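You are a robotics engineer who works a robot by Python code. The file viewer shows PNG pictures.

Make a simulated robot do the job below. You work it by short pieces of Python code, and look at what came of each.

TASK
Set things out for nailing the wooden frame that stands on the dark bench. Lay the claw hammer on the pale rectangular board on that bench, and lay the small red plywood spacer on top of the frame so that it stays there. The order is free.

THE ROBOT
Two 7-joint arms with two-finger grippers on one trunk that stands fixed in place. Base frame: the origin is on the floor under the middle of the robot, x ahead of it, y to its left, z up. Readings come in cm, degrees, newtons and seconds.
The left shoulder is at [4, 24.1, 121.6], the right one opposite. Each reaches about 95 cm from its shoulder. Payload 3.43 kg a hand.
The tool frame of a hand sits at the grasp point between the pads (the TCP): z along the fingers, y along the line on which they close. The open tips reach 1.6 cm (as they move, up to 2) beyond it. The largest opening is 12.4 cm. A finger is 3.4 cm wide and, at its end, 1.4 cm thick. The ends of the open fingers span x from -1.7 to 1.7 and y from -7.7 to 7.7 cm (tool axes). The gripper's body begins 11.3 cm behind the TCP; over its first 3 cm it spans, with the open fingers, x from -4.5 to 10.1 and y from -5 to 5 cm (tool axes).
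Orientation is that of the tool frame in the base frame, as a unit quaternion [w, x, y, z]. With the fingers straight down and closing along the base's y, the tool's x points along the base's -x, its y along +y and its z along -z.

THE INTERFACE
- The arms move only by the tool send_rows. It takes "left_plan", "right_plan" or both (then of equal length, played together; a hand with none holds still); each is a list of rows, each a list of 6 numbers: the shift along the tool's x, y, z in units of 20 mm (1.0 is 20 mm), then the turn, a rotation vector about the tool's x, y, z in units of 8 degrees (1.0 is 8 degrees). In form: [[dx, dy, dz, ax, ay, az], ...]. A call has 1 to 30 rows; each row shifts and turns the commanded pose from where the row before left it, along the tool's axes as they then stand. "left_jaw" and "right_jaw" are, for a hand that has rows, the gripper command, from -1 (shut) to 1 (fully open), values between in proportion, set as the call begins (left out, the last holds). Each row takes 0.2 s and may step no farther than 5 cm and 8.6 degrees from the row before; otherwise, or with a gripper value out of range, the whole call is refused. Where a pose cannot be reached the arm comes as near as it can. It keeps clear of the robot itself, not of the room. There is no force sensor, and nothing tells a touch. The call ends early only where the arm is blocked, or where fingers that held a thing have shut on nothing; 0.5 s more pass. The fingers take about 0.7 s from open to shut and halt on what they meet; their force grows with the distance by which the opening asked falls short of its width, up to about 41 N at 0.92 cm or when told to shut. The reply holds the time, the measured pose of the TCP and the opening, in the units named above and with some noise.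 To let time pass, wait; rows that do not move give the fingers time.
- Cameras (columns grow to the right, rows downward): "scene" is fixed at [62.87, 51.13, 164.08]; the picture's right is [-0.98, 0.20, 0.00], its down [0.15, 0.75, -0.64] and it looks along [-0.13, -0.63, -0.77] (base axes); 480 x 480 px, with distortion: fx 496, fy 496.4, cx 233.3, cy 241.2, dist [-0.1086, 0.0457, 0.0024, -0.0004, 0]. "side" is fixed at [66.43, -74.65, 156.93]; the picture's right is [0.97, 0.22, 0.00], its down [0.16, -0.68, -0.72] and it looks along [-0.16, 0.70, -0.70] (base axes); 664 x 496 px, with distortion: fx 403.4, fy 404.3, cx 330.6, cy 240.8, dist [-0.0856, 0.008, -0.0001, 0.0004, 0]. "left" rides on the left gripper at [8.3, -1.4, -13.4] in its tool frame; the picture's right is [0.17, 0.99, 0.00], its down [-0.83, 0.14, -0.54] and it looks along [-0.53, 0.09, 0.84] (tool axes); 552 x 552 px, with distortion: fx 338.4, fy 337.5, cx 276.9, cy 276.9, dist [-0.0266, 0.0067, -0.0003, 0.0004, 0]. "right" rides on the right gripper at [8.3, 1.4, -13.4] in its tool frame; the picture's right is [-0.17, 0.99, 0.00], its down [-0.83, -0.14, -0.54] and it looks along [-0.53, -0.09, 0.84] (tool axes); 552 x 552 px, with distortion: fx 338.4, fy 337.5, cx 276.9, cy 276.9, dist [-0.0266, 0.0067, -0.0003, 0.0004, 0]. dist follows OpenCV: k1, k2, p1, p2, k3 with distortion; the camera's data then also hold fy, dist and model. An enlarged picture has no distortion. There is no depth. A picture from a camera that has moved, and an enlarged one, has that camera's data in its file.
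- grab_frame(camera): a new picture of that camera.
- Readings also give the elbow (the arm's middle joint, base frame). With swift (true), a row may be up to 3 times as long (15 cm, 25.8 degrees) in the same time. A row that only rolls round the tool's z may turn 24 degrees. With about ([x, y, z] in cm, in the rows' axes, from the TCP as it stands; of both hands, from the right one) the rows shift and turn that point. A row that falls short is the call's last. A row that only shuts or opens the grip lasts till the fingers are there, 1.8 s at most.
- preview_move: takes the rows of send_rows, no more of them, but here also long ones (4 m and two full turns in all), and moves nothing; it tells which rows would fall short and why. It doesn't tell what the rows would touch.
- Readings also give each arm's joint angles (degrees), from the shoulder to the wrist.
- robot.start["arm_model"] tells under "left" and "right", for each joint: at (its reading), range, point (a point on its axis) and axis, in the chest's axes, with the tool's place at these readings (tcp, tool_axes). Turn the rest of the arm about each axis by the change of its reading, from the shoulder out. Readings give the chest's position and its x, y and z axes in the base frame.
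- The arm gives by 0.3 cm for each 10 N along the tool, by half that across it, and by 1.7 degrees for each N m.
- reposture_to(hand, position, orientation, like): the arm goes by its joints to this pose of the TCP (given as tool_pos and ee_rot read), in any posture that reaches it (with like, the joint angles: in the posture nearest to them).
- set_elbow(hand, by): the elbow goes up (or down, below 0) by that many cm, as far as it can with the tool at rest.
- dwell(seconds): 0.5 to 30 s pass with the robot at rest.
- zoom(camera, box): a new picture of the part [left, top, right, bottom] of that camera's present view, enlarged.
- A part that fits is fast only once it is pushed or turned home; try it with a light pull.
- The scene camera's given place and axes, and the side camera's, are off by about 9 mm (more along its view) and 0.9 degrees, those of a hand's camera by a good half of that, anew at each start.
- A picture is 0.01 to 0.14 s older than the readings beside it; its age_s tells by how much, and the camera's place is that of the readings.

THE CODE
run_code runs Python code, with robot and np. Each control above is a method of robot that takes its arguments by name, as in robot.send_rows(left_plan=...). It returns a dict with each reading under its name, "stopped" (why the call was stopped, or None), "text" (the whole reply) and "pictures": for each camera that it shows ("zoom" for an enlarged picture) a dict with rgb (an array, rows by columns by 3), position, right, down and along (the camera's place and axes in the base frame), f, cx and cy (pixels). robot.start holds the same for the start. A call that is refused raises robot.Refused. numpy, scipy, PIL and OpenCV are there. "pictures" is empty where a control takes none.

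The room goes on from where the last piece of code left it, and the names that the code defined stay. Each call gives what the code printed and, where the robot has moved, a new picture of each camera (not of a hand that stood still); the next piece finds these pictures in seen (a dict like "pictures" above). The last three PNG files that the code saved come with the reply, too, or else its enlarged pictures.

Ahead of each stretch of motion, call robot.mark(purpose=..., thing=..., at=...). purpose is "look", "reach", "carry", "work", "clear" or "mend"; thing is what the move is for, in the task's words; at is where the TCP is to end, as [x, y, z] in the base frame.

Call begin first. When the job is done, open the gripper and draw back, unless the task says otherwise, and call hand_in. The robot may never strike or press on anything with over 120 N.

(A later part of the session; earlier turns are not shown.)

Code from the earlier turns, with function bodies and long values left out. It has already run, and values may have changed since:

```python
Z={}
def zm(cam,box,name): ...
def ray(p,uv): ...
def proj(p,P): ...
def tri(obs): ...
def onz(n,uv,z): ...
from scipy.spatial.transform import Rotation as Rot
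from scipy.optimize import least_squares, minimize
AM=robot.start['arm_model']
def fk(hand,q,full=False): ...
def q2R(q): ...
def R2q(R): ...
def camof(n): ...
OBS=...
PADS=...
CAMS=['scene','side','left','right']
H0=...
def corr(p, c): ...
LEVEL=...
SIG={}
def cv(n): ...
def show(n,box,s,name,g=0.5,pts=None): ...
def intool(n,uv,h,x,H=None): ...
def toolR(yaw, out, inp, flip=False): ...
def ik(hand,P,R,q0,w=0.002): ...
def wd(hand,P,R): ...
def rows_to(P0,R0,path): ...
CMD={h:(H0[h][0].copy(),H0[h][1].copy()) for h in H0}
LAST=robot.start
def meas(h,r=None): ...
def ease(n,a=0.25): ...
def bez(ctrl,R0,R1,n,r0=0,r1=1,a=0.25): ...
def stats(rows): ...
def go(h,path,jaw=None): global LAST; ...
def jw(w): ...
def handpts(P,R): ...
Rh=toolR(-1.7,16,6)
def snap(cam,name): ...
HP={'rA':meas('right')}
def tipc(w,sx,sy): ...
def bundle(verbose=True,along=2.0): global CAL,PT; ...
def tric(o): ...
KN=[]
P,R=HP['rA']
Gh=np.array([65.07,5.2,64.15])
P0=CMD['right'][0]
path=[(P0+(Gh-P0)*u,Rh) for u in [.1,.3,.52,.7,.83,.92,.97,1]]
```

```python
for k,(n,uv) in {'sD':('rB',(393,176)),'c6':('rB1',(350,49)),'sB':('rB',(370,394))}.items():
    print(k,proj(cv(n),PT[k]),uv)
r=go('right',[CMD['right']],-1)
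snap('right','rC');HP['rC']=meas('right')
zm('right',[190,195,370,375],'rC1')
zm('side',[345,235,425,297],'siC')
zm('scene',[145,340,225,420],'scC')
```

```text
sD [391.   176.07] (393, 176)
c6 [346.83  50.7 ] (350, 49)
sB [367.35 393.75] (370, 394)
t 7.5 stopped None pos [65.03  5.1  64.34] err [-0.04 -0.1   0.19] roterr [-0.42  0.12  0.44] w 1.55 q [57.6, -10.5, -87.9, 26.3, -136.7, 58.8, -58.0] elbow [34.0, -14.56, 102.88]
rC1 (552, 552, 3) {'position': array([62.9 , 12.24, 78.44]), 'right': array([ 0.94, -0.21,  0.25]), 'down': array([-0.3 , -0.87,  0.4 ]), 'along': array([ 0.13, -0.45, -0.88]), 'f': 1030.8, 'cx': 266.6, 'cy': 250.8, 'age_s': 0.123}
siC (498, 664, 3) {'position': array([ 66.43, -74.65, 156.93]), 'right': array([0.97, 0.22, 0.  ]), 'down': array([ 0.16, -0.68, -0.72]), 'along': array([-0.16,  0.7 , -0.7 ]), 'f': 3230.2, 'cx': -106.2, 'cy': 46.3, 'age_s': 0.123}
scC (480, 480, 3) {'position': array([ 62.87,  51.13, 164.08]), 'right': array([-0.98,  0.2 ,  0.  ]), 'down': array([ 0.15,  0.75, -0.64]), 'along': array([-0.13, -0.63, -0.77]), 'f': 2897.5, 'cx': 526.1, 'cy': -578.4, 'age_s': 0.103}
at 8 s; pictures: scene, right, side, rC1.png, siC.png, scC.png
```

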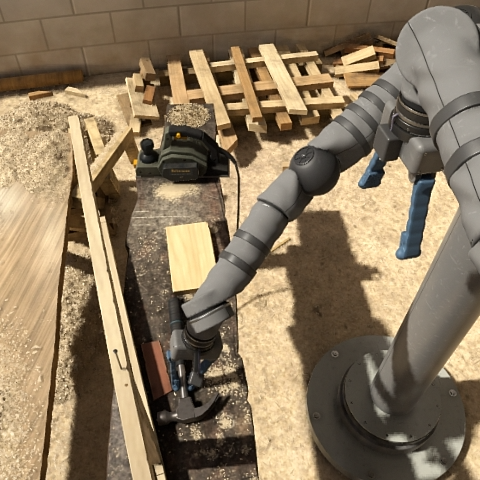

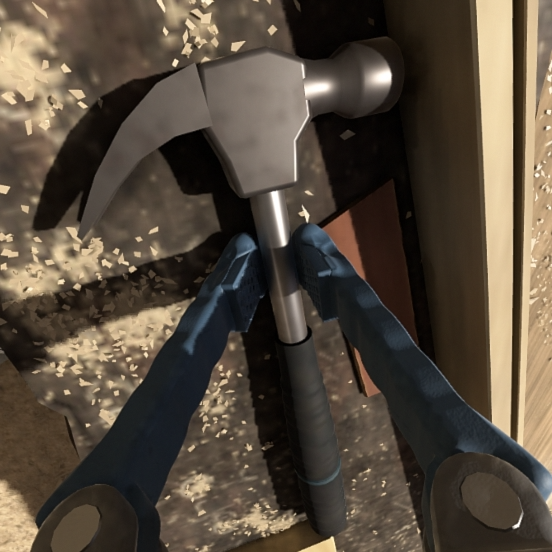

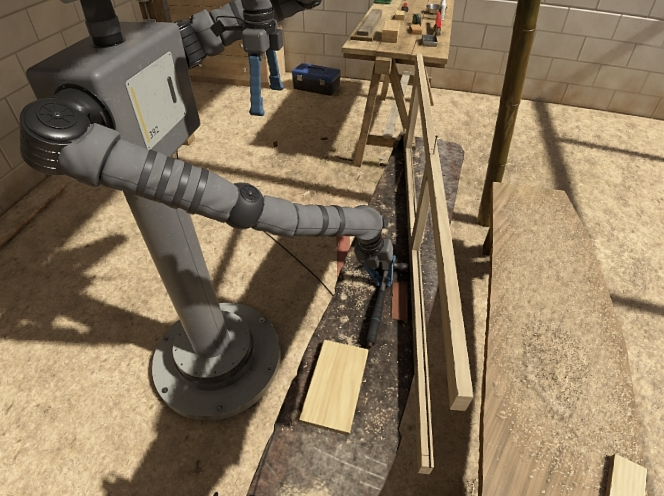

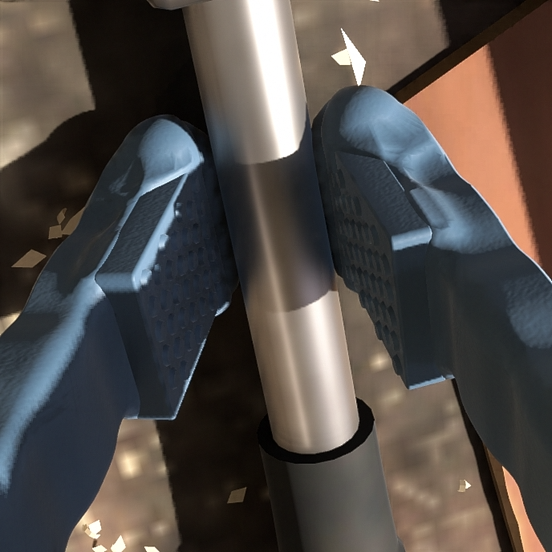

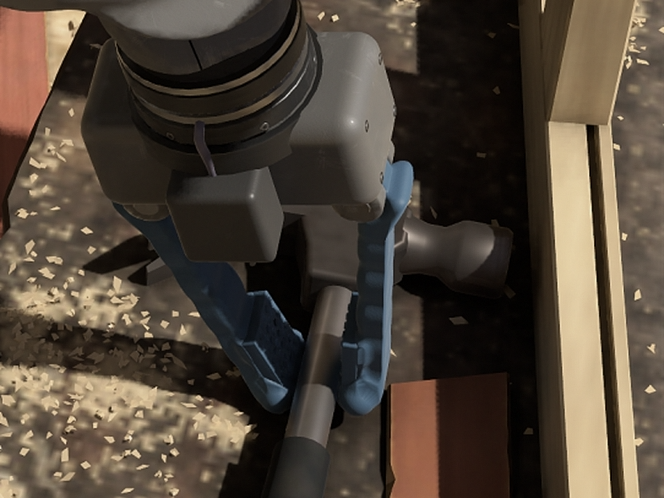

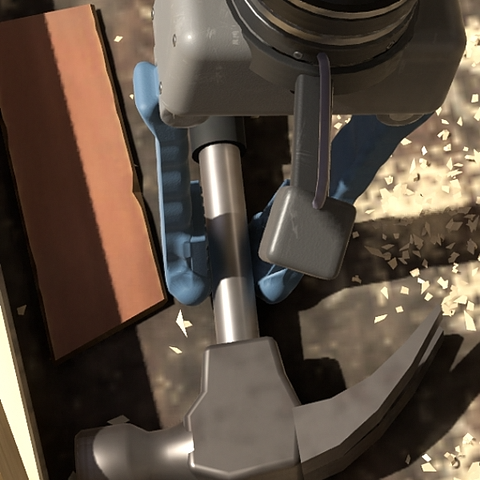

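```python
Pl=np.array([57.5,-27.8,66.25])
robot.mark(purpose='carry',thing='claw hammer',at=[float(v) for v in Pl])
path=bez([Gh,Gh+[0,0,3],Gh+[-1.5,-0.5,5.5]],Rh,Rh,6,a=0.4)
r=go('right',path)
snap('right','rD');HP['rD']=meas('right')
zm('side',[320,235,440,355],'siD')
zm('scene',[100,280,260,440],'scD')
zm('left',[130,190,300,360],'lD')
```

```text
t 9.1 stopped None pos [63.48  4.72 69.71] err [-0.09  0.02  0.06] roterr [-0.09  0.21 -0.08] w 1.55 q [62.6, 0.7, -92.1, 52.0, -141.8, 69.0, -46.1] elbow [36.47, -21.55, 104.62]
siD (498, 664, 3) {'position': array([ 66.43, -74.65, 156.93]), 'right': array([0.97, 0.22, 0.  ]), 'down': array([ 0.16, -0.68, -0.72]), 'along': array([-0.16,  0.7 , -0.7 ]), 'f': 1656.7, 'cx': 126.3, 'cy': 23.7, 'age_s': 0.116}
scD (480, 480, 3) {'position': array([ 62.87,  51.13, 164.08]), 'right': array([-0.98,  0.2 ,  0.  ]), 'down': array([ 0.15,  0.75, -0.64]), 'along': array([-0.13, -0.63, -0.77]), 'f': 1452.6, 'cx': 399.6, 'cy': -113.7, 'age_s': 0.129}
lD (552, 552, 3) {'position': array([ 24.2 ,   8.81, 129.32]), 'right': array([-0.17,  0.99, -0.  ]), 'down': array([0.83, 0.14, 0.54]), 'along': array([ 0.53,  0.09, -0.84]), 'f': 1088.5, 'cx': 476.6, 'cy': 281.9, 'age_s': 0.103}
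at 9 s; pictures: scene, right, side, siD.png, scD.png, lD.png
```

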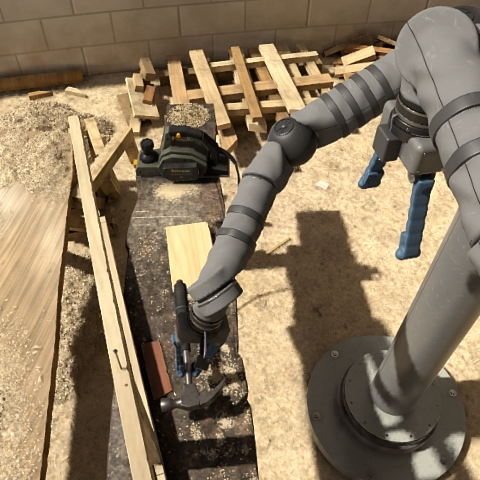

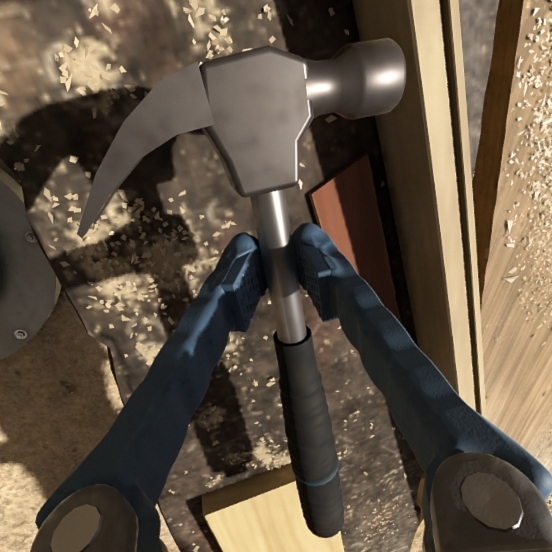

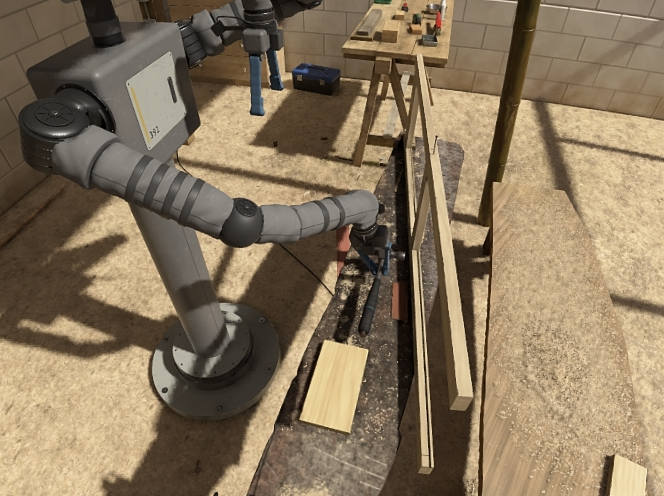

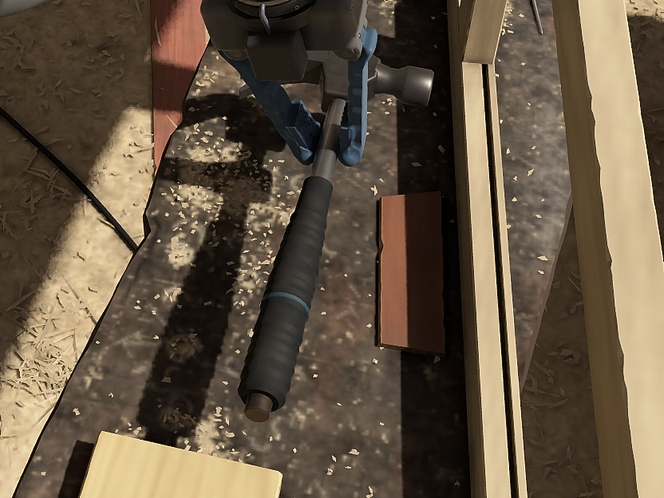

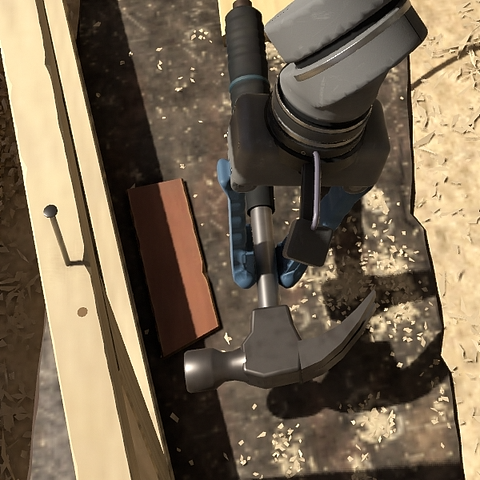

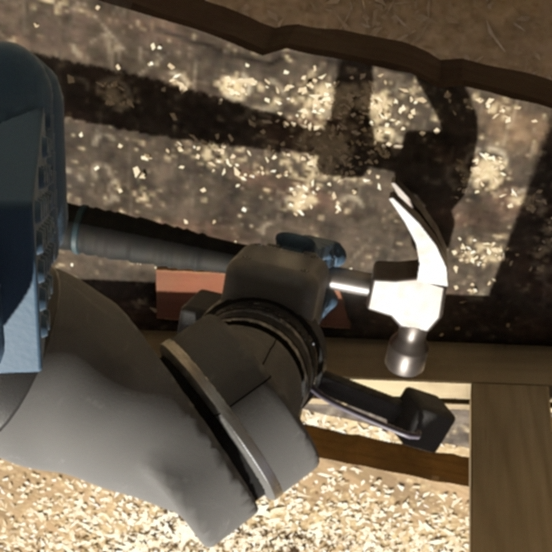

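```python
Pl=np.array([57.5,-27.9,66.22])
P0=CMD['right'][0]
path=bez([P0,P0+[-3,-6,4],Pl+[0,3,9],Pl+[0,0,5],Pl+[0,0,0.25]],Rh,Rh,17,a=0.35)+[(Pl,Rh)]
print(stats(rows_to(*CMD['right'],path)));print(np.array([p for p,_ in path]))
print(robot.preview_move(right_plan=rows_to(*CMD['right'],path))['text'])
robot.mark(purpose='carry',thing='claw hammer',at=[float(v) for v in Pl])
r=go('right',path)
snap('right','rE');HP['rE']=meas('right')
zm('side',[270,320,420,490],'siE')
zm('scene',[130,160,270,300],'scE')
zm('left',[0,130,130,260],'lE')
```

```text
(np.float64(3.3464810779380563), np.float64(6.4947850274570636e-15))
[[ 63.46   4.48  69.79]
 [ 63.17   3.79  70.17]
 [ 62.73   2.56  70.69]
 [ 62.2    0.76  71.28]
 [ 61.6   -1.63  71.87]
 [ 60.94  -4.6   72.41]
 [ 60.31  -7.86  72.82]
 [ 59.73 -11.15  73.06]
 [ 59.19 -14.45  73.11]
 [ 58.69 -17.76  72.96]
 [ 58.24 -21.04  72.52]
 [ 57.88 -24.    71.68]
 [ 57.64 -26.18  70.45]
 [ 57.53 -27.41  68.93]
 [ 57.5  -27.82  67.59]
 [ 57.5  -27.9   66.75]
 [ 57.5  -27.9   66.47]
 [ 57.5  -27.9   66.22]]
every row is in reach
t 13.1 stopped None pos [ 57.53 -27.93  66.37] err [ 0.03 -0.03  0.15] roterr [-0.18  0.14 -0.1 ] w 1.55 q [56.2, 44.9, -90.7, 82.1, -136.4, 56.1, -54.3] elbow [27.76, -47.36, 105.95]
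siE (498, 664, 3) {'position': array([ 66.43, -74.65, 156.93]), 'right': array([0.97, 0.22, 0.  ]), 'down': array([ 0.16, -0.68, -0.72]), 'along': array([-0.16,  0.7 , -0.7 ]), 'f': 1121.5, 'cx': 290.2, 'cy': -220.5, 'age_s': 0.131}
scE (480, 480, 3) {'position': array([ 62.87,  51.13, 164.08]), 'right': array([-0.98,  0.2 ,  0.  ]), 'down': array([ 0.15,  0.75, -0.64]), 'along': array([-0.13, -0.63, -0.77]), 'f': 1688.6, 'cx': 354.4, 'cy': 278.9, 'age_s': 0.111}
lE (552, 552, 3) {'position': array([ 24.18,   8.79, 129.33]), 'right': array([-0.17,  0.99,  0.  ]), 'down': array([0.83, 0.14, 0.54]), 'along': array([ 0.53,  0.09, -0.84]), 'f': 1386.9, 'cx': 1157.2, 'cy': 618.3, 'age_s': 0.119}
at 13 s; pictures: scene, right, side, siE.png, scE.png, lE.png
```

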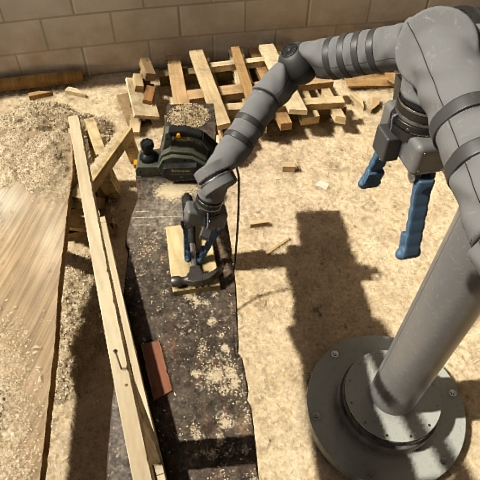

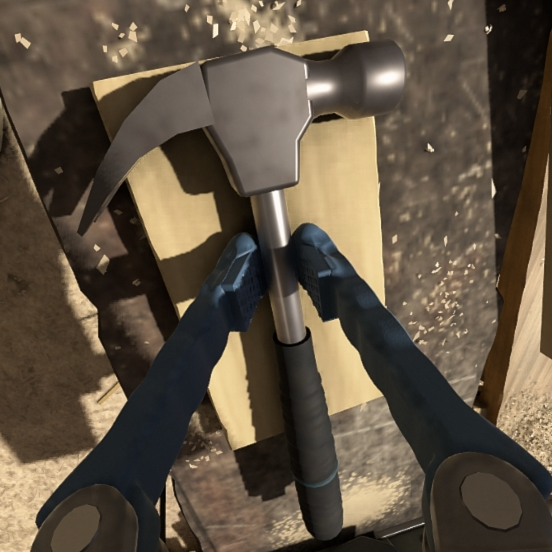

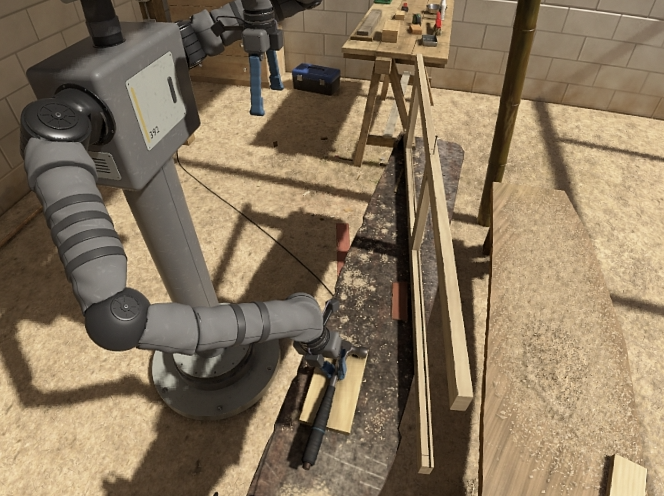

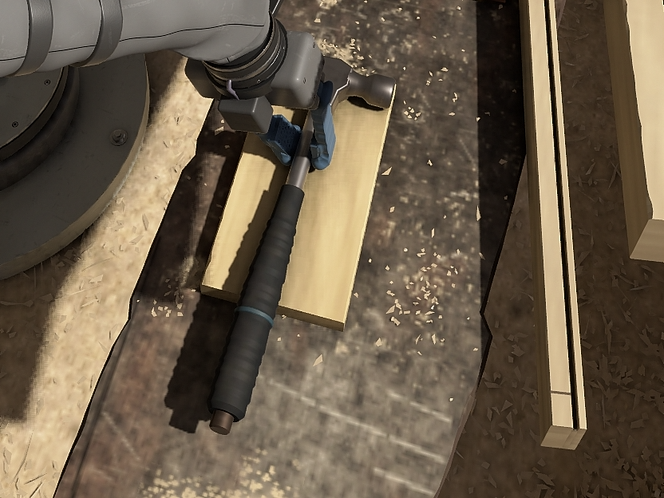

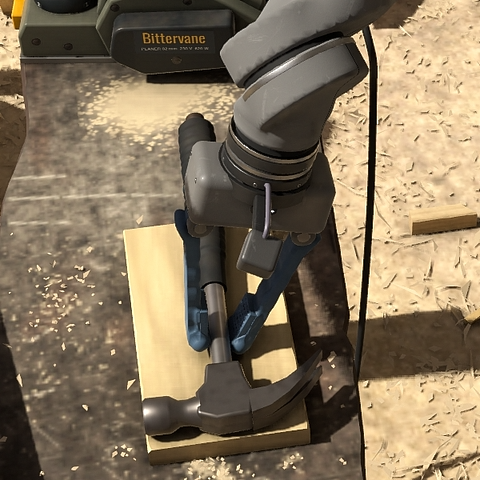

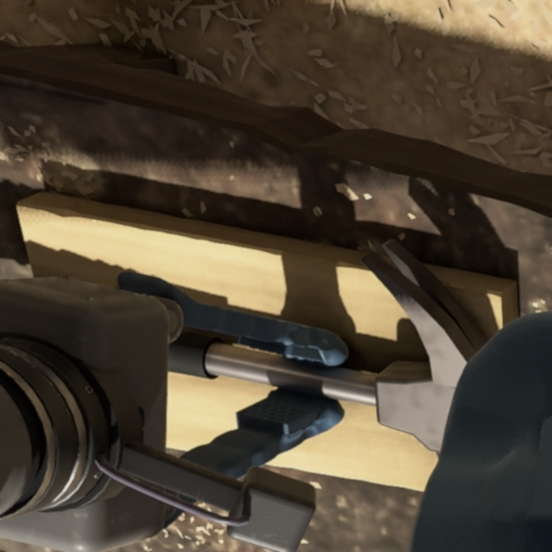

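```python
RB=np.array([44,-31,93.])
robot.mark(purpose='clear',thing='claw hammer',at=[float(v) for v in RB])
r=go('right',[(Pl+[0,0,0.0],Rh)],jw(2.8))
path=bez([Pl,Pl-8*Rh[:,2],Pl-16*Rh[:,2],RB],Rh,Rh,12,a=0.35)
print(stats(rows_to(*CMD['right'],path)))
r=go('right',path)
zm('side',[270,320,420,490],'siF')
zm('scene',[130,160,270,300],'scF')
SC=np.mean([PT[k] for k in ['sA','sB','sC','sD']],axis=0);print(SC)
for out in [26,28,30,32,34,36]:
    print(out,[round(wd('left',np.array([70.0,0.5,62.8])-toolR(6.1,out,i)@np.array([0,-.8,1.15]),toolR(6.1,out,i)),2) for i in (0,-5,-10,-15)])
```

```text
t 14.1 stopped None pos [ 57.86 -27.96  66.53] err [ 0.36 -0.06  0.31] roterr [-0.26 -0.26 -0.13] w 2.76 q [56.4, 44.7, -90.6, 81.8, -136.3, 56.1, -54.5] elbow [27.4, -47.86, 105.82]
(np.float64(3.8905300170370265), np.float64(6.4947850274570636e-15))
t 16.9 stopped None pos [ 44.06 -30.98  92.9 ] err [ 0.06  0.02 -0.1 ] roterr [-0.1   0.05 -0.09] w 2.81 q [76.5, 75.4, -84.9, 131.0, -133.9, 86.7, -55.0] elbow [15.98, -58.76, 118.99]
siF (498, 664, 3) {'position': array([ 66.43, -74.65, 156.93]), 'right': array([0.97, 0.22, 0.  ]), 'down': array([ 0.16, -0.68, -0.72]), 'along': array([-0.16,  0.7 , -0.7 ]), 'f': 1121.5, 'cx': 290.2, 'cy': -220.5, 'age_s': 0.114}
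scF (480, 480, 3) {'position': array([ 62.87,  51.13, 164.08]), 'right': array([-0.98,  0.2 ,  0.  ]), 'down': array([ 0.15,  0.75, -0.64]), 'along': array([-0.13, -0.63, -0.77]), 'f': 1688.6, 'cx': 354.4, 'cy': 278.9, 'age_s': 0.127}
[70.8  -0.12 62.08]
26 [np.float64(70.33), np.float64(69.51), np.float64(68.85), np.float64(68.34)]
28 [np.float64(69.92), np.float64(69.11), np.float64(68.45), np.float64(67.95)]
30 [np.float64(69.54), np.float64(68.75), np.float64(68.1), np.float64(67.6)]
32 [np.float64(69.2), np.float64(68.42), np.float64(67.78), np.float64(67.29)]
34 [np.float64(68.9), np.float64(68.13), np.float64(67.5), np.float64(67.01)]
36 [np.float64(68.63), np.float64(67.87), np.float64(67.25), np.float64(66.78)]
at 17 s; pictures: scene, right, side, siF.png, scF.png
```

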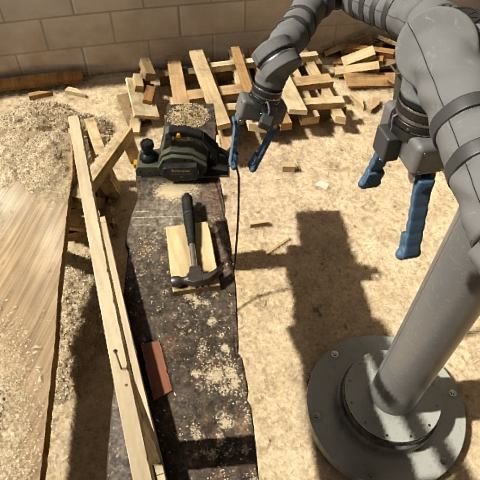

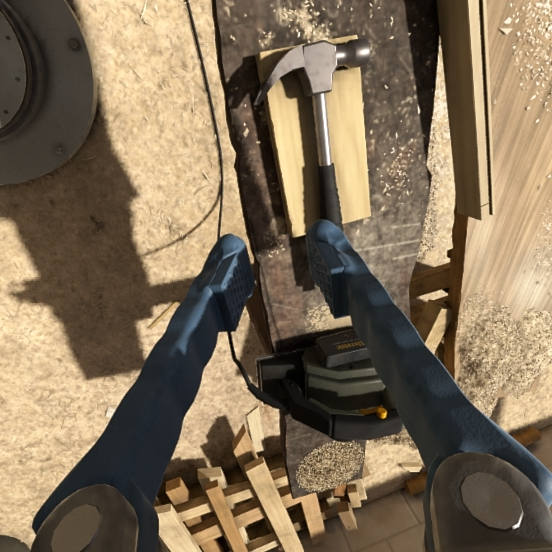

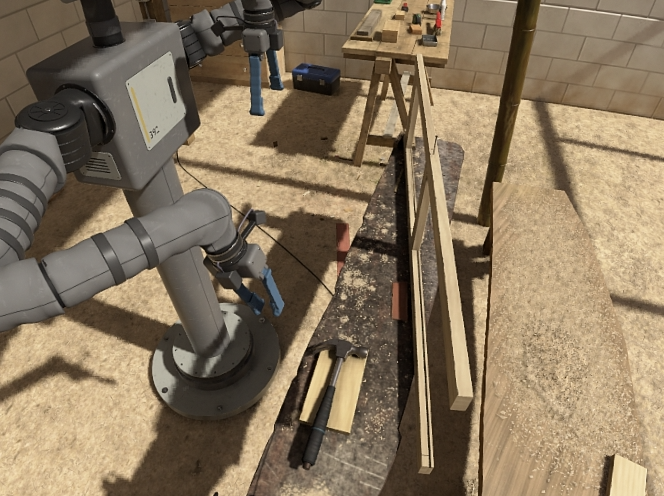

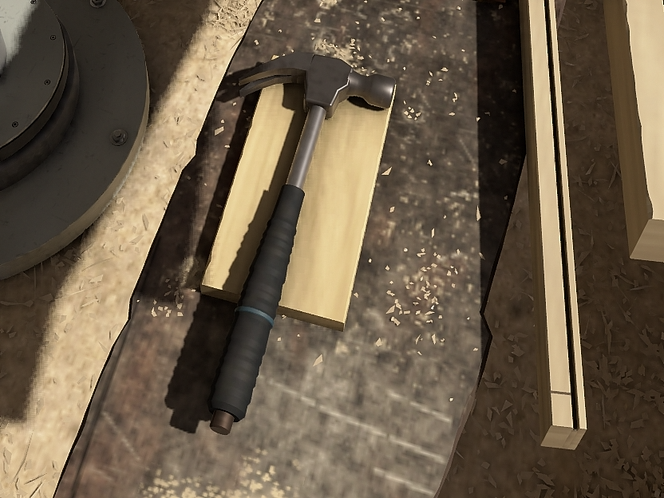

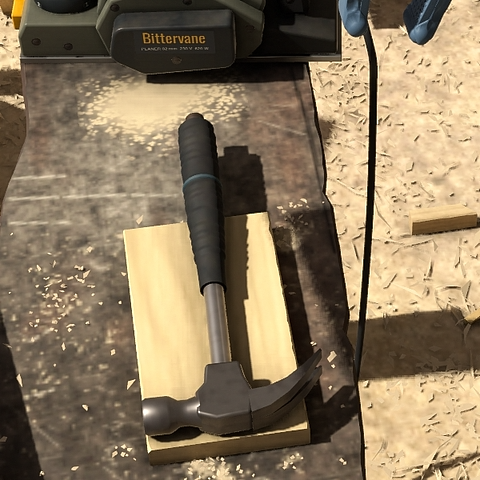

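```python
for flip in (False,True):
    Rd=toolR(6.1,32,0,flip);Rg=toolR(6.1,0,0,flip)
    s=1 if flip else -1
    D0=np.array([70.2,0.3,62.95])-Rd@np.array([0,.8*s,1.15]);D1=D0+[-10.3,4.5,0]
    G=np.array([60.5,4.4,63.8]);T=np.array([71.4,32,102.5])
    wp=[(D0-9*Rd[:,2],Rd),(D0,Rd),(D1,Rd),(G+[0,0,2],Rg),(G,Rg),(G+[-2,5,20],Rg),(np.array([60,28,107.]),Rg),(T+[0,0,5],Rg),(T,Rg)]
    print(flip,Rd[:,0],D0,[round(wd('left',*w),1) for w in wp])
    print(robot.preview_move(left_plan=rows_to(*CMD['left'],wp))['text'])
    q=AM['left']['at'];P0,R0=CMD['left']
    for P,R in wp:
        for p,rr in bez([P0,P],R0,R,8): q,e=ik('left',p,rr,q)
        P0,R0=P,R;print(P,q.round(),round(e,2),fk('left',q,True)[2][3],fk('left',q,True)[2][4])
zm('scene',[95,385,190,480],'scG')
zm('left',[270,380,440,480],'lG')
zm('side',[385,90,465,170],'siG')
```

```text
False [-0.11  0.99  0.  ] [70.27  0.31 64.35] [np.float64(62.1), np.float64(69.4), np.float64(60.1), np.float64(67.5), np.float64(68.5), np.float64(58.0), np.float64(57.0), np.float64(68.7), np.float64(68.1)]
left hand would fall short: row 2, 3, 4, 5, 6, 7, 8, 9 (row 2: joint 3, 7 at its end (1 is at the shoulder); short by 7.8 cm and 0.0 degrees; another posture of the arm reaches the last pose)
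[65.53 -0.2  71.98] [  88.   -9. -147.   66. -125.   45. -172.] 0.0 [ 39.81  16.82 117.54] [ 45.93  11.11 110.26]
[70.27  0.31 64.35] [  72.  -10. -147.   44. -129.   36. -172.] 2.25 [ 37.27  16.07 108.13] [ 44.76  11.63 101.26]
[59.97  4.81 64.35] [  80.   -3. -147.   73. -146.   48. -158.] 0.0 [ 39.52  20.78 112.67] [ 44.04  15.49 104.04]
[60.5  4.4 65.8] [  86.    1. -147.   74. -114.   32. -172.] 6.9 [ 40.38  23.03 116.31] [ 45.79  18.02 108.03]
[60.5  4.4 63.8] [  83.    1. -147.   71. -115.   31. -172.] 6.98 [ 40.06  22.82 114.51] [ 45.53  17.95 106.18]
[58.5  9.4 83.8] [ 111.    9. -147.  101. -109.   37. -172.] 6.99 [ 38.86  28.44 132.42] [ 44.15  22.68 124.55]
[ 60.  28. 107.] [ 137.   35. -147.  120. -122.   54. -172.] 14.89 [ 26.97  43.64 142.61] [ 34.39  37.3  137.33]
[ 71.4  32.  107.5] [ 129.   36. -147.  103. -128.   43. -172.] 17.64 [ 29.45  44.41 138.67] [ 38.44  39.91 133.99]
[ 71.4  32.  102.5] [ 124.   36. -147.  101. -130.   41. -172.] 16.55 [ 30.92  44.37 136.3 ] [ 39.68  40.11 131.  ]
True [ 0.11 -0.99  0.  ] [70.27  0.31 64.35] [np.float64(62.1), np.float64(69.4), np.float64(60.1), np.float64(67.5), np.float64(68.5), np.float64(58.0), np.float64(57.0), np.float64(68.7), np.float64(68.1)]
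every row is in reach
[65.53 -0.2  71.98] [  65.    6. -100.   66. -164.   74.  -25.] 0.0 [ 37.05  25.11 105.46] [ 43.75  17.64 100.75]
[70.27  0.31 64.35] [  57.   -8.  -94.   28. -156.   52.  -35.] 0.0 [ 33.8   15.89 101.66] [42.45 12.19 95.79]
[59.97  4.81 64.35] [  66.   10. -118.   73. -164.   65.   -4.] 0.0 [ 36.77  27.97 105.32] [41.92 21.04 98.36]
[60.5  4.4 65.8] [  66.    2. -105.   42. -116.   73.  -60.] 0.0 [ 37.3   22.57 106.04] [ 46.13  18.35 100.82]
[60.5  4.4 63.8] [  64.   -0. -104.   36. -115.   72.  -63.] 0.0 [ 36.52  20.89 104.7 ] [45.5  17.29 99.29]
[58.5  9.4 83.8] [  86.   21. -105.   79. -116.   87.  -51.] 0.0 [ 39.03  34.74 118.04] [ 47.06  27.77 114.89]
[ 60.  28. 107.] [ 111.   41. -108.   82. -109.  108.  -81.] 0.0 [ 31.89  46.05 131.24] [ 42.14  41.89 131.91]
[ 71.4  32.  107.5] [ 105.   22. -112.   34. -106.  113. -111.] 0.0 [ 38.22  35.03 129.43] [ 49.15  36.02 131.01]
[ 71.4  32.  102.5] [ 101.   24. -110.   38. -106.  107. -105.] 0.0 [ 38.26  36.3  127.02] [ 49.32  36.9  127.68]
scG (480, 480, 3) {'position': array([ 62.87,  51.13, 164.08]), 'right': array([-0.98,  0.2 ,  0.  ]), 'down': array([ 0.15,  0.75, -0.64]), 'along': array([-0.13, -0.63, -0.77]), 'f': 2373.7, 'cx': 684.6, 'cy': -693.1, 'age_s': 0.127}
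lG (552, 552, 3) {'position': array([ 24.17,   8.8 , 129.33]), 'right': array([-0.17,  0.99,  0.  ]), 'down': array([0.83, 0.14, 0.54]), 'along': array([ 0.53,  0.09, -0.84]), 'f': 1083.8, 'cx': 22.4, 'cy': -220.8, 'age_s': 0.101}
siG (498, 664, 3) {'position': array([ 66.43, -74.65, 156.93]), 'right': array([0.97, 0.22, 0.  ]), 'down': array([ 0.16, -0.68, -0.72]), 'along': array([-0.16,  0.7 , -0.7 ]), 'f': 2424.5, 'cx': -244.8, 'cy': 924.2, 'age_s': 0.114}
at 17 s; pictures: scene, side, scG.png, lG.png, siG.png
```

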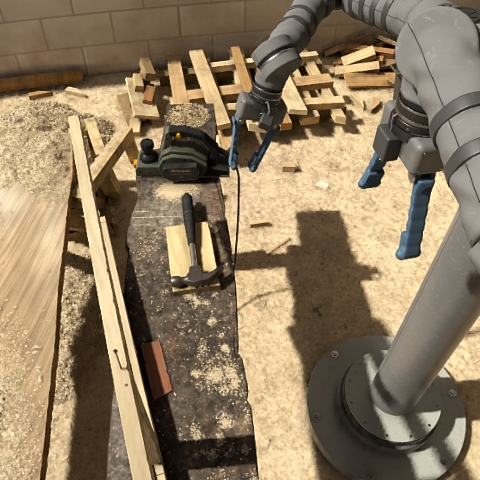

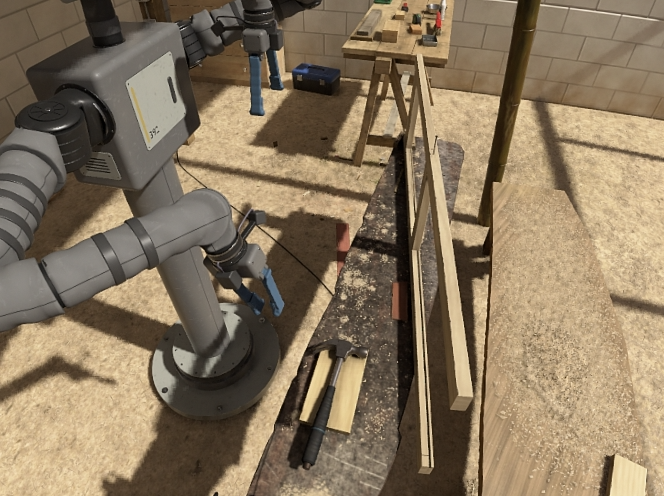

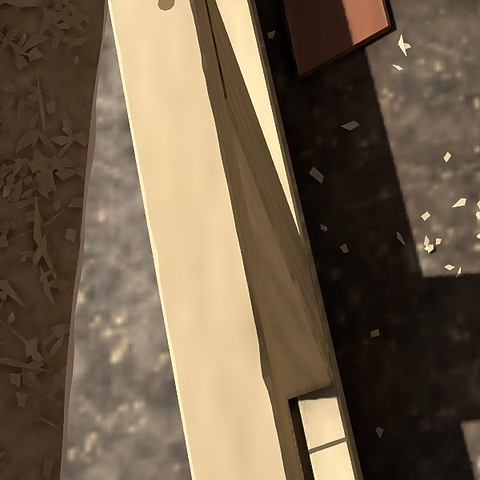

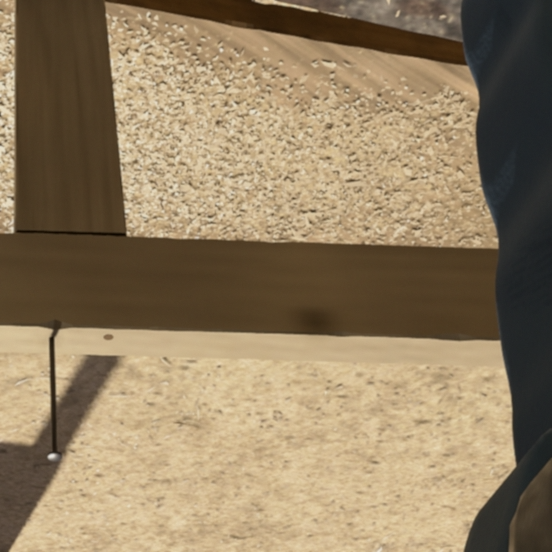

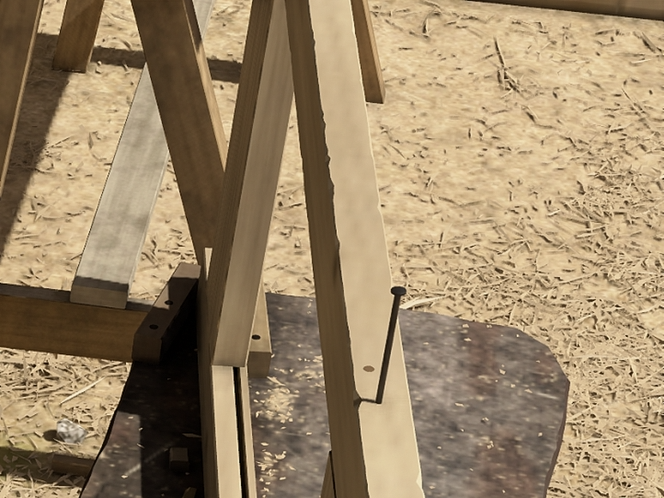

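```python
Rd=toolR(6.1,32,0,True)
D0=np.array([70.4,0.3,64.35]);PRE=D0+np.array([-0.6,0,2.5])
path=bez([CMD['left'][0],[46,9,100],PRE+[-7,0.5,12],PRE],CMD['left'][1],Rd,20,0,0.9)
rows=rows_to(*CMD['left'],path);print(stats(rows),wd('left',D0,Rd))
RP=handpts(*CMD['right']);print(min(np.linalg.norm(handpts(P,R)[:,None]-RP[None],axis=2).min() for P,R in path))
t=robot.preview_move(left_plan=rows_to(*CMD['left'],path+[(D0,Rd),(D0+[-10.3,4.5,0],Rd)]))['text'];print(t)
if t.startswith('every row'):
    robot.mark(purpose='reach',thing='red plywood spacer',at=[float(v) for v in D0])
    r=go('left',path,-1)
    snap('left','lH');HP['lH']=meas('left')
    zm('left',[170,150,400,380],'lH1')
    zm('side',[355,255,435,325],'siH')
    zm('scene',[120,320,200,400],'scH')
```

```text
(np.float64(4.181873071710344), np.float64(7.4042420426571)) 69.45418623094066
17.142863044433287
every row is in reach
t 21.4 stopped None pos [69.98  0.31 66.99] err [0.18 0.01 0.14] roterr [ 0.26 -0.03  0.04] w 0.0 q [65.6, -4.4, -113.5, 40.3, -142.9, 53.3, -23.9] elbow [36.67, 18.6, 105.56]
lH1 (552, 552, 3) {'position': array([64.99, -8.63, 79.04]), 'right': array([-0.81, -0.25, -0.52]), 'down': array([-0.49,  0.78,  0.39]), 'along': array([ 0.31,  0.57, -0.76]), 'f': 805.1, 'cx': 256.6, 'cy': 304.5, 'age_s': 0.098}
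siH (498, 664, 3) {'position': array([ 66.43, -74.65, 156.93]), 'right': array([0.97, 0.22, 0.  ]), 'down': array([ 0.16, -0.68, -0.72]), 'along': array([-0.16,  0.7 , -0.7 ]), 'f': 2843.8, 'cx': -125.6, 'cy': -99.9, 'age_s': 0.11}
scH (480, 480, 3) {'position': array([ 62.87,  51.13, 164.08]), 'right': array([-0.98,  0.2 ,  0.  ]), 'down': array([ 0.15,  0.75, -0.64]), 'along': array([-0.13, -0.63, -0.77]), 'f': 2906.7, 'cx': 674.6, 'cy': -462.3, 'age_s': 0.124}
at 21 s; pictures: scene, left, side, lH1.png, siH.png, scH.png
```

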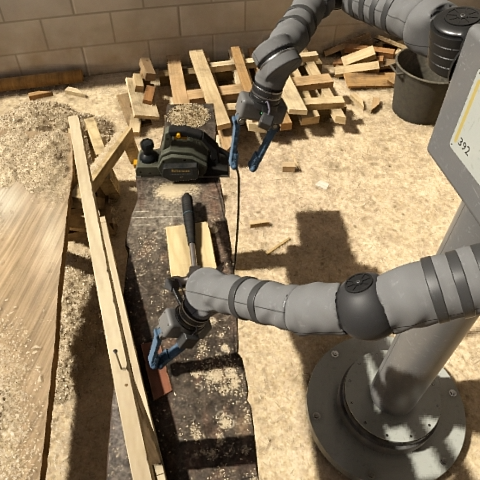

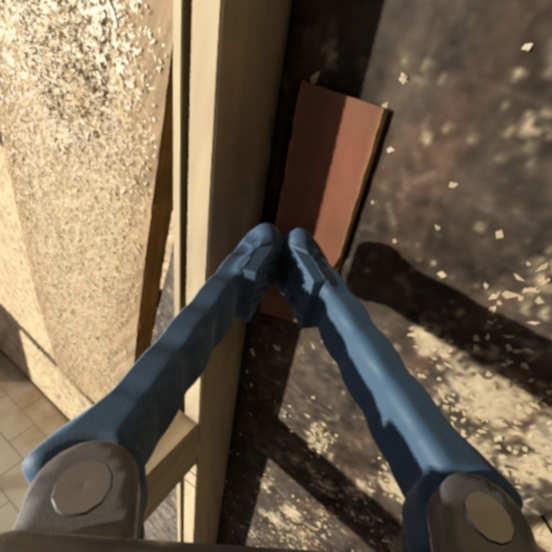

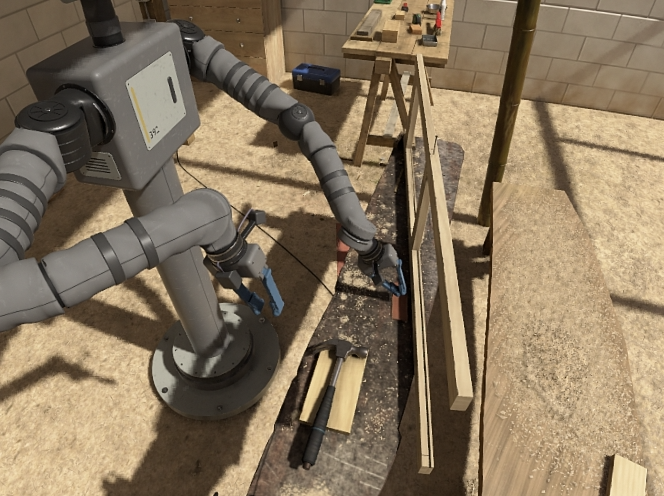

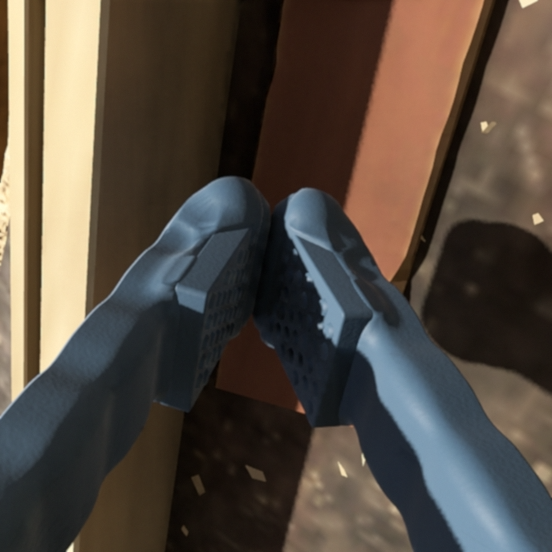

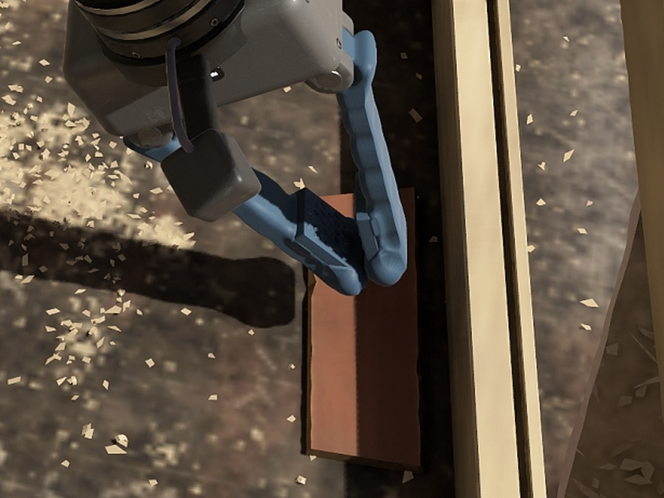

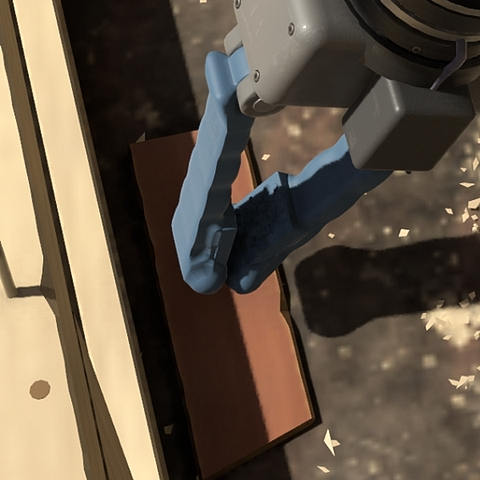

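```python
def camintool(r,h):
    p=r['pictures'][h];P,R=meas(h,r)
    return R.T@(p['position']-P),R.T@np.array([p['right'],p['down'],p['along']]).T
print(camintool(robot.start,'left'),LAST['pictures'].keys())
if 'left' in LAST['pictures']: print(camintool(LAST,'left'))
CT={h:camintool(robot.start,h) for h in('left','right')}
def avgpose(h,n=6):
    Ps=[];Rs=[]
    for i in range(n):
        p=robot.grab_frame(camera=h)['pictures'][h]
        R=np.array([p['right'],p['down'],p['along']]).T@CT[h][1].T;Rs.append(R);Ps.append(p['position']-R@CT[h][0])
    return np.mean(Ps,axis=0),Rot.from_matrix(Rs).mean().as_matrix(),np.std(Ps,axis=0)
P,R,s=avgpose('left');print(P,s,P-CMD['left'][0],np.degrees(Rot.from_matrix(R@CMD['left'][1].T).as_rotvec()))
def setcam(n,h,P,R):
    Z[n]['position']=P+R@CT[h][0];Z[n]['right'],Z[n]['down'],Z[n]['along']=(R@CT[h][1]).T
for n in('lH','lH1'): setcam(n,'left',P,R)
HP['lH']=(P,R)
new={'sA':('lH',(302,81)),'sB':('lH',(383,108)),'sD':('lH1',(216,389)),'c3':('lH',(403,78)),'c4':('lH',(390,150)),'c5':('lH1',(487,127)),'c7':('lH1',(342,469)),'c1':('lH',(314,77))}
for k,(n,uv) in new.items():
    print(k,proj(cv(n),PT[k]),uv);OBS[k][n]=uv
SIG['lH']=1.2;SIG['lH1']=2.5
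bundle()
```

```text
(array([  8.33,  -1.38, -13.13]), array([[ 0.17, -0.83, -0.54],
       [ 0.99,  0.14,  0.09],
       [-0.  , -0.54,  0.84]])) dict_keys([])
[69.89  0.26 67.18] [0. 0. 0.] [ 0.09 -0.04  0.33] [ 0.03 -0.07 -0.09]
sA [305.6   80.48] (302, 81)
sB [387.94 106.77] (383, 108)
sD [222.63 381.15] (216, 389)
c3 [407.48  76.19] (403, 78)
c4 [394.44 147.2 ] (390, 150)
c5 [493.23 121.98] (487, 127)
c7 [351.96 467.98] (342, 469)
c1 [318.7   75.08] (314, 77)
cost 47.15986710852787 182 pad [ 1.22  5.6  -2.09]
scene [-0.25 -0.13 -2.63  0.12  0.02  0.25]
side [ 0.41  0.13  0.06 -0.17  0.12 -0.  ]
left [-0.01  0.18  0.25  0.07  0.11  0.18]
right [-0.16 -0.1   0.42 -0.06  0.09 -0.09]
bA [ 63.64 -41.    63.7 ] [0.09 0.09 0.11]
bB [ 51.86 -40.63  63.69] [0.1  0.1  0.12]
bC [ 52.57 -18.68  63.68] [0.07 0.09 0.11]
bD [ 64.33 -19.05  63.69] [0.07 0.09 0.12]
sA [73.64 -6.8  62.3 ] [0.06 0.05 0.11]
sB [69.37 -6.91 62.27] [0.05 0.05 0.11]
sC [67.94  6.01 62.28] [0.05 0.04 0.11]
sD [72.19  7.47 62.31] [0.05 0.04 0.11]
c1 [73.25 -7.15 61.89] [0.06 0.05 0.11]
c2 [73.25  5.16 61.9 ] [0.06 0.05 0.11]
c3 [69.16 -8.22 61.91] [0.05 0.05 0.11]
c4 [68.43 -5.39 61.89] [0.05 0.04 0.11]
c5 [68.16 -2.75 61.87] [0.05 0.04 0.11]
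c6 [67.4   6.86 61.9 ] [0.05 0.04 0.11]
c7 [67.73  7.9  61.93] [0.05 0.04 0.11]
topendL [ 79.36 -45.77 100.43] [0.09 0.09 0.1 ]
topendR [ 81.6  -45.49 100.42] [0.1  0.09 0.1 ]
topendB [ 79.29 -45.85  95.68] [0.1  0.09 0.13]
botL [ 79.73 -45.78  66.75] [0.1  0.09 0.16]
botR [ 82.27 -45.44  66.73] [0.11 0.09 0.16]
botB [ 79.74 -45.82  61.95] [0.11 0.09 0.21]
nailhead [ 72.9   18.47 105.74] [0.06 0.06 0.09]
nailfoot [ 73.04  18.51 100.46] [0.06 0.06 0.09]
hole [ 72.51  21.11 100.44] [0.06 0.06 0.09]
tipF [64.94  5.2  73.44] [0.1  0.15 0.32]
tipN [60.11  5.53 72.16] [0.06 0.32 0.79]
padNb [59.33  5.07 75.33] [0.06 0.07 0.13]
padNb2 [59.26  2.89 75.09] [0.06 0.07 0.12]
padFb2 [63.77  2.6  76.29] [0.06 0.07 0.12]
padFb [63.79  4.95 76.71] [0.09 0.17 0.3 ]
[('c7si5', np.float64(3.1)), ('padsi7', np.float64(2.4))]
at 21 s; pictures: none, as the robot has not moved
```

```python
CT={'left':(np.array([8.3,-1.4,-13.4]),CT['left'][1]),'right':(np.array([8.3,1.4,-13.4]),CT['right'][1])}
CMD['left']=(CMD['left'][0]+[0.2,0,0.11],CMD['left'][1])
D0=np.array([70.4,0.3,64.25]);P0=CMD['left'][0]
r=go('left',[(P0+(D0-P0)*u,Rd) for u in [.3,.65,.88,1]])
def pose(h):
    P,R,_=avgpose(h,1);print('campose',P,P-CMD[h][0],np.degrees(Rot.from_matrix(R@CMD[h][1].T).as_rotvec()));return P,R
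HP['lI']=pose('left');snap('left','lI')
zm('side',[355,255,435,325],'siI')
zm('scene',[120,320,200,400],'scI')
```

```text
t 22.6 stopped None pos [70.27  0.34 64.27] err [-0.13  0.04  0.02] roterr [ 0.26 -0.03  0.04] w 0.0 q [60.8, -9.3, -111.7, 27.2, -139.6, 47.7, -29.1] elbow [34.56, 15.29, 103.22]
campose [70.27  0.31 64.17] [-0.13  0.01 -0.08] [ 0.05 -0.12 -0.15]
siI (498, 664, 3) {'position': array([ 66.43, -74.65, 156.93]), 'right': array([0.97, 0.22, 0.  ]), 'down': array([ 0.16, -0.68, -0.72]), 'along': array([-0.16,  0.7 , -0.7 ]), 'f': 2843.8, 'cx': -125.6, 'cy': -99.9, 'age_s': 0.105}
scI (480, 480, 3) {'position': array([ 62.87,  51.13, 164.08]), 'right': array([-0.98,  0.2 ,  0.  ]), 'down': array([ 0.15,  0.75, -0.64]), 'along': array([-0.13, -0.63, -0.77]), 'f': 2906.7, 'cx': 674.6, 'cy': -462.3, 'age_s': 0.118}
at 23 s; pictures: scene, left, side, siI.png, scI.png
```

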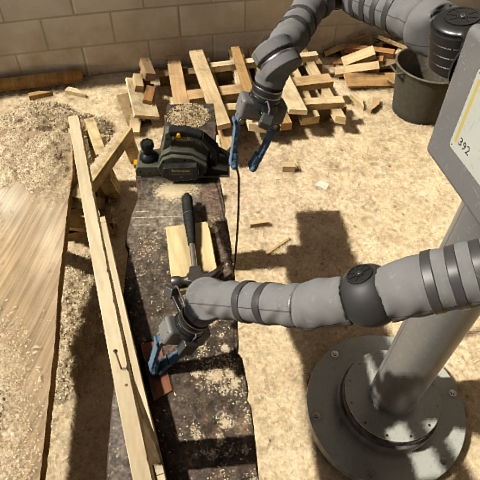

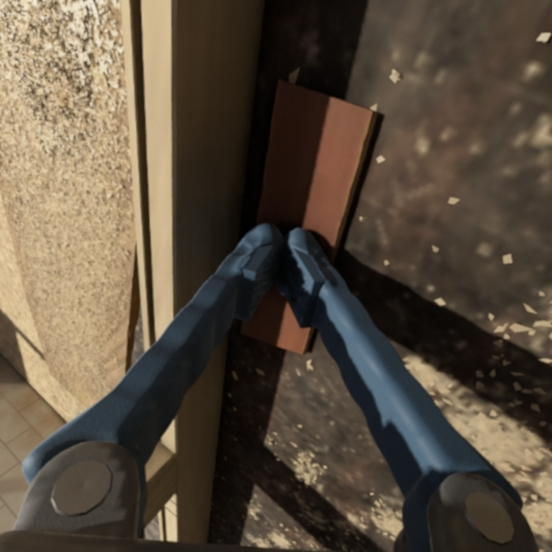

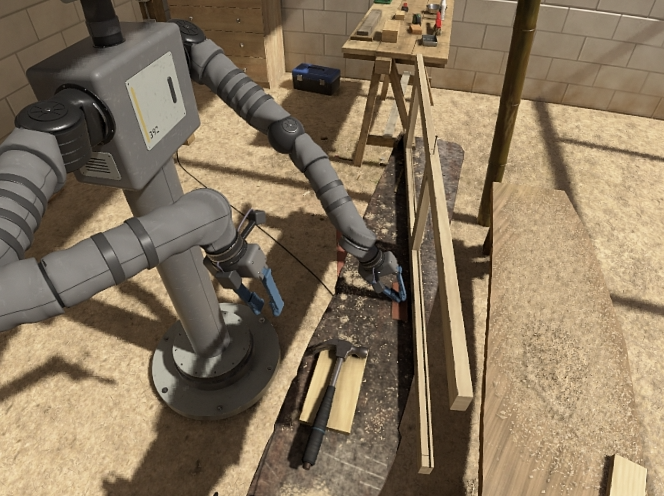

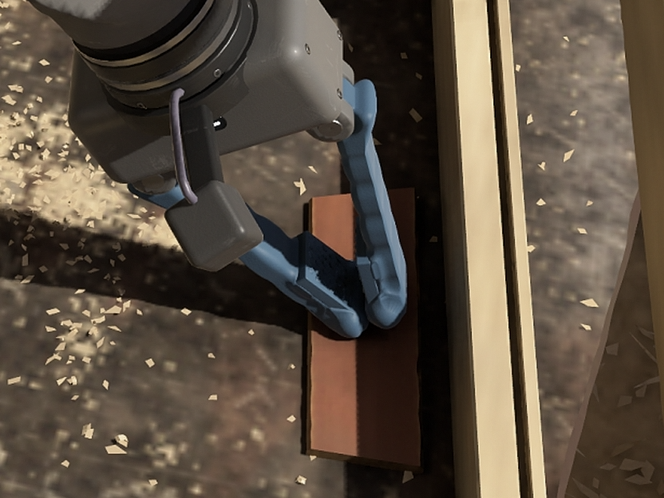

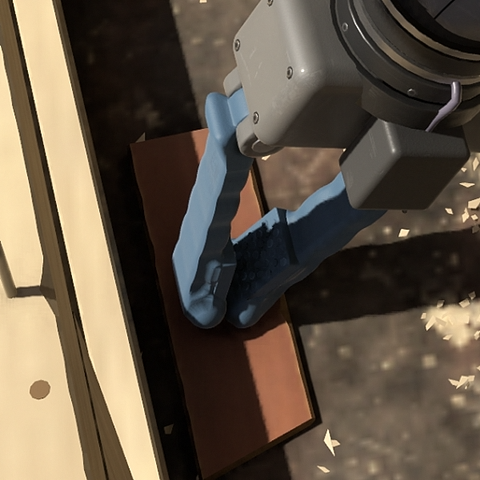

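```python
def bar(nsi,uvsi,nsc,uvsc,R):
    A=np.zeros((3,3));b=np.zeros(3)
    for n,uv,s in[(nsi,uvsi,1),(nsc,uvsc,-1)]:
        o,d=ray(cv(n),uv);o=o-s*1.05*R[:,0];M=np.eye(3)-np.outer(d,d);A+=M;b+=M@o
    return np.linalg.solve(A,b)
P,R=HP['lI']
for a,b in[((347,321),(244,309)),((386,311),(204,309))]:
    W=bar('siI',a,'scI',b,R);print(W,R.T@(W-P))
show('siI',[280,250,440,370],5,'a',0.6)
show('scI',[160,240,320,360],5,'b',0.6)
zm('left',[235,195,335,295],'lI1');show('lI1',[0,0,552,552],1,'c',0.6)
```

```text
[70.01  0.33 62.79] [-0.05  0.95  1.04]
[71.45  0.48 63.7 ] [-0.05 -0.76  1.04]
lI1 (552, 552, 3) {'position': array([65.22, -8.57, 76.26]), 'right': array([-0.81, -0.25, -0.52]), 'down': array([-0.49,  0.78,  0.39]), 'along': array([ 0.31,  0.57, -0.76]), 'f': 1860.3, 'cx': 231.3, 'cy': 452.3, 'age_s': 0.126}
at 23 s; pictures: b.png, lI1.png, c.png
```

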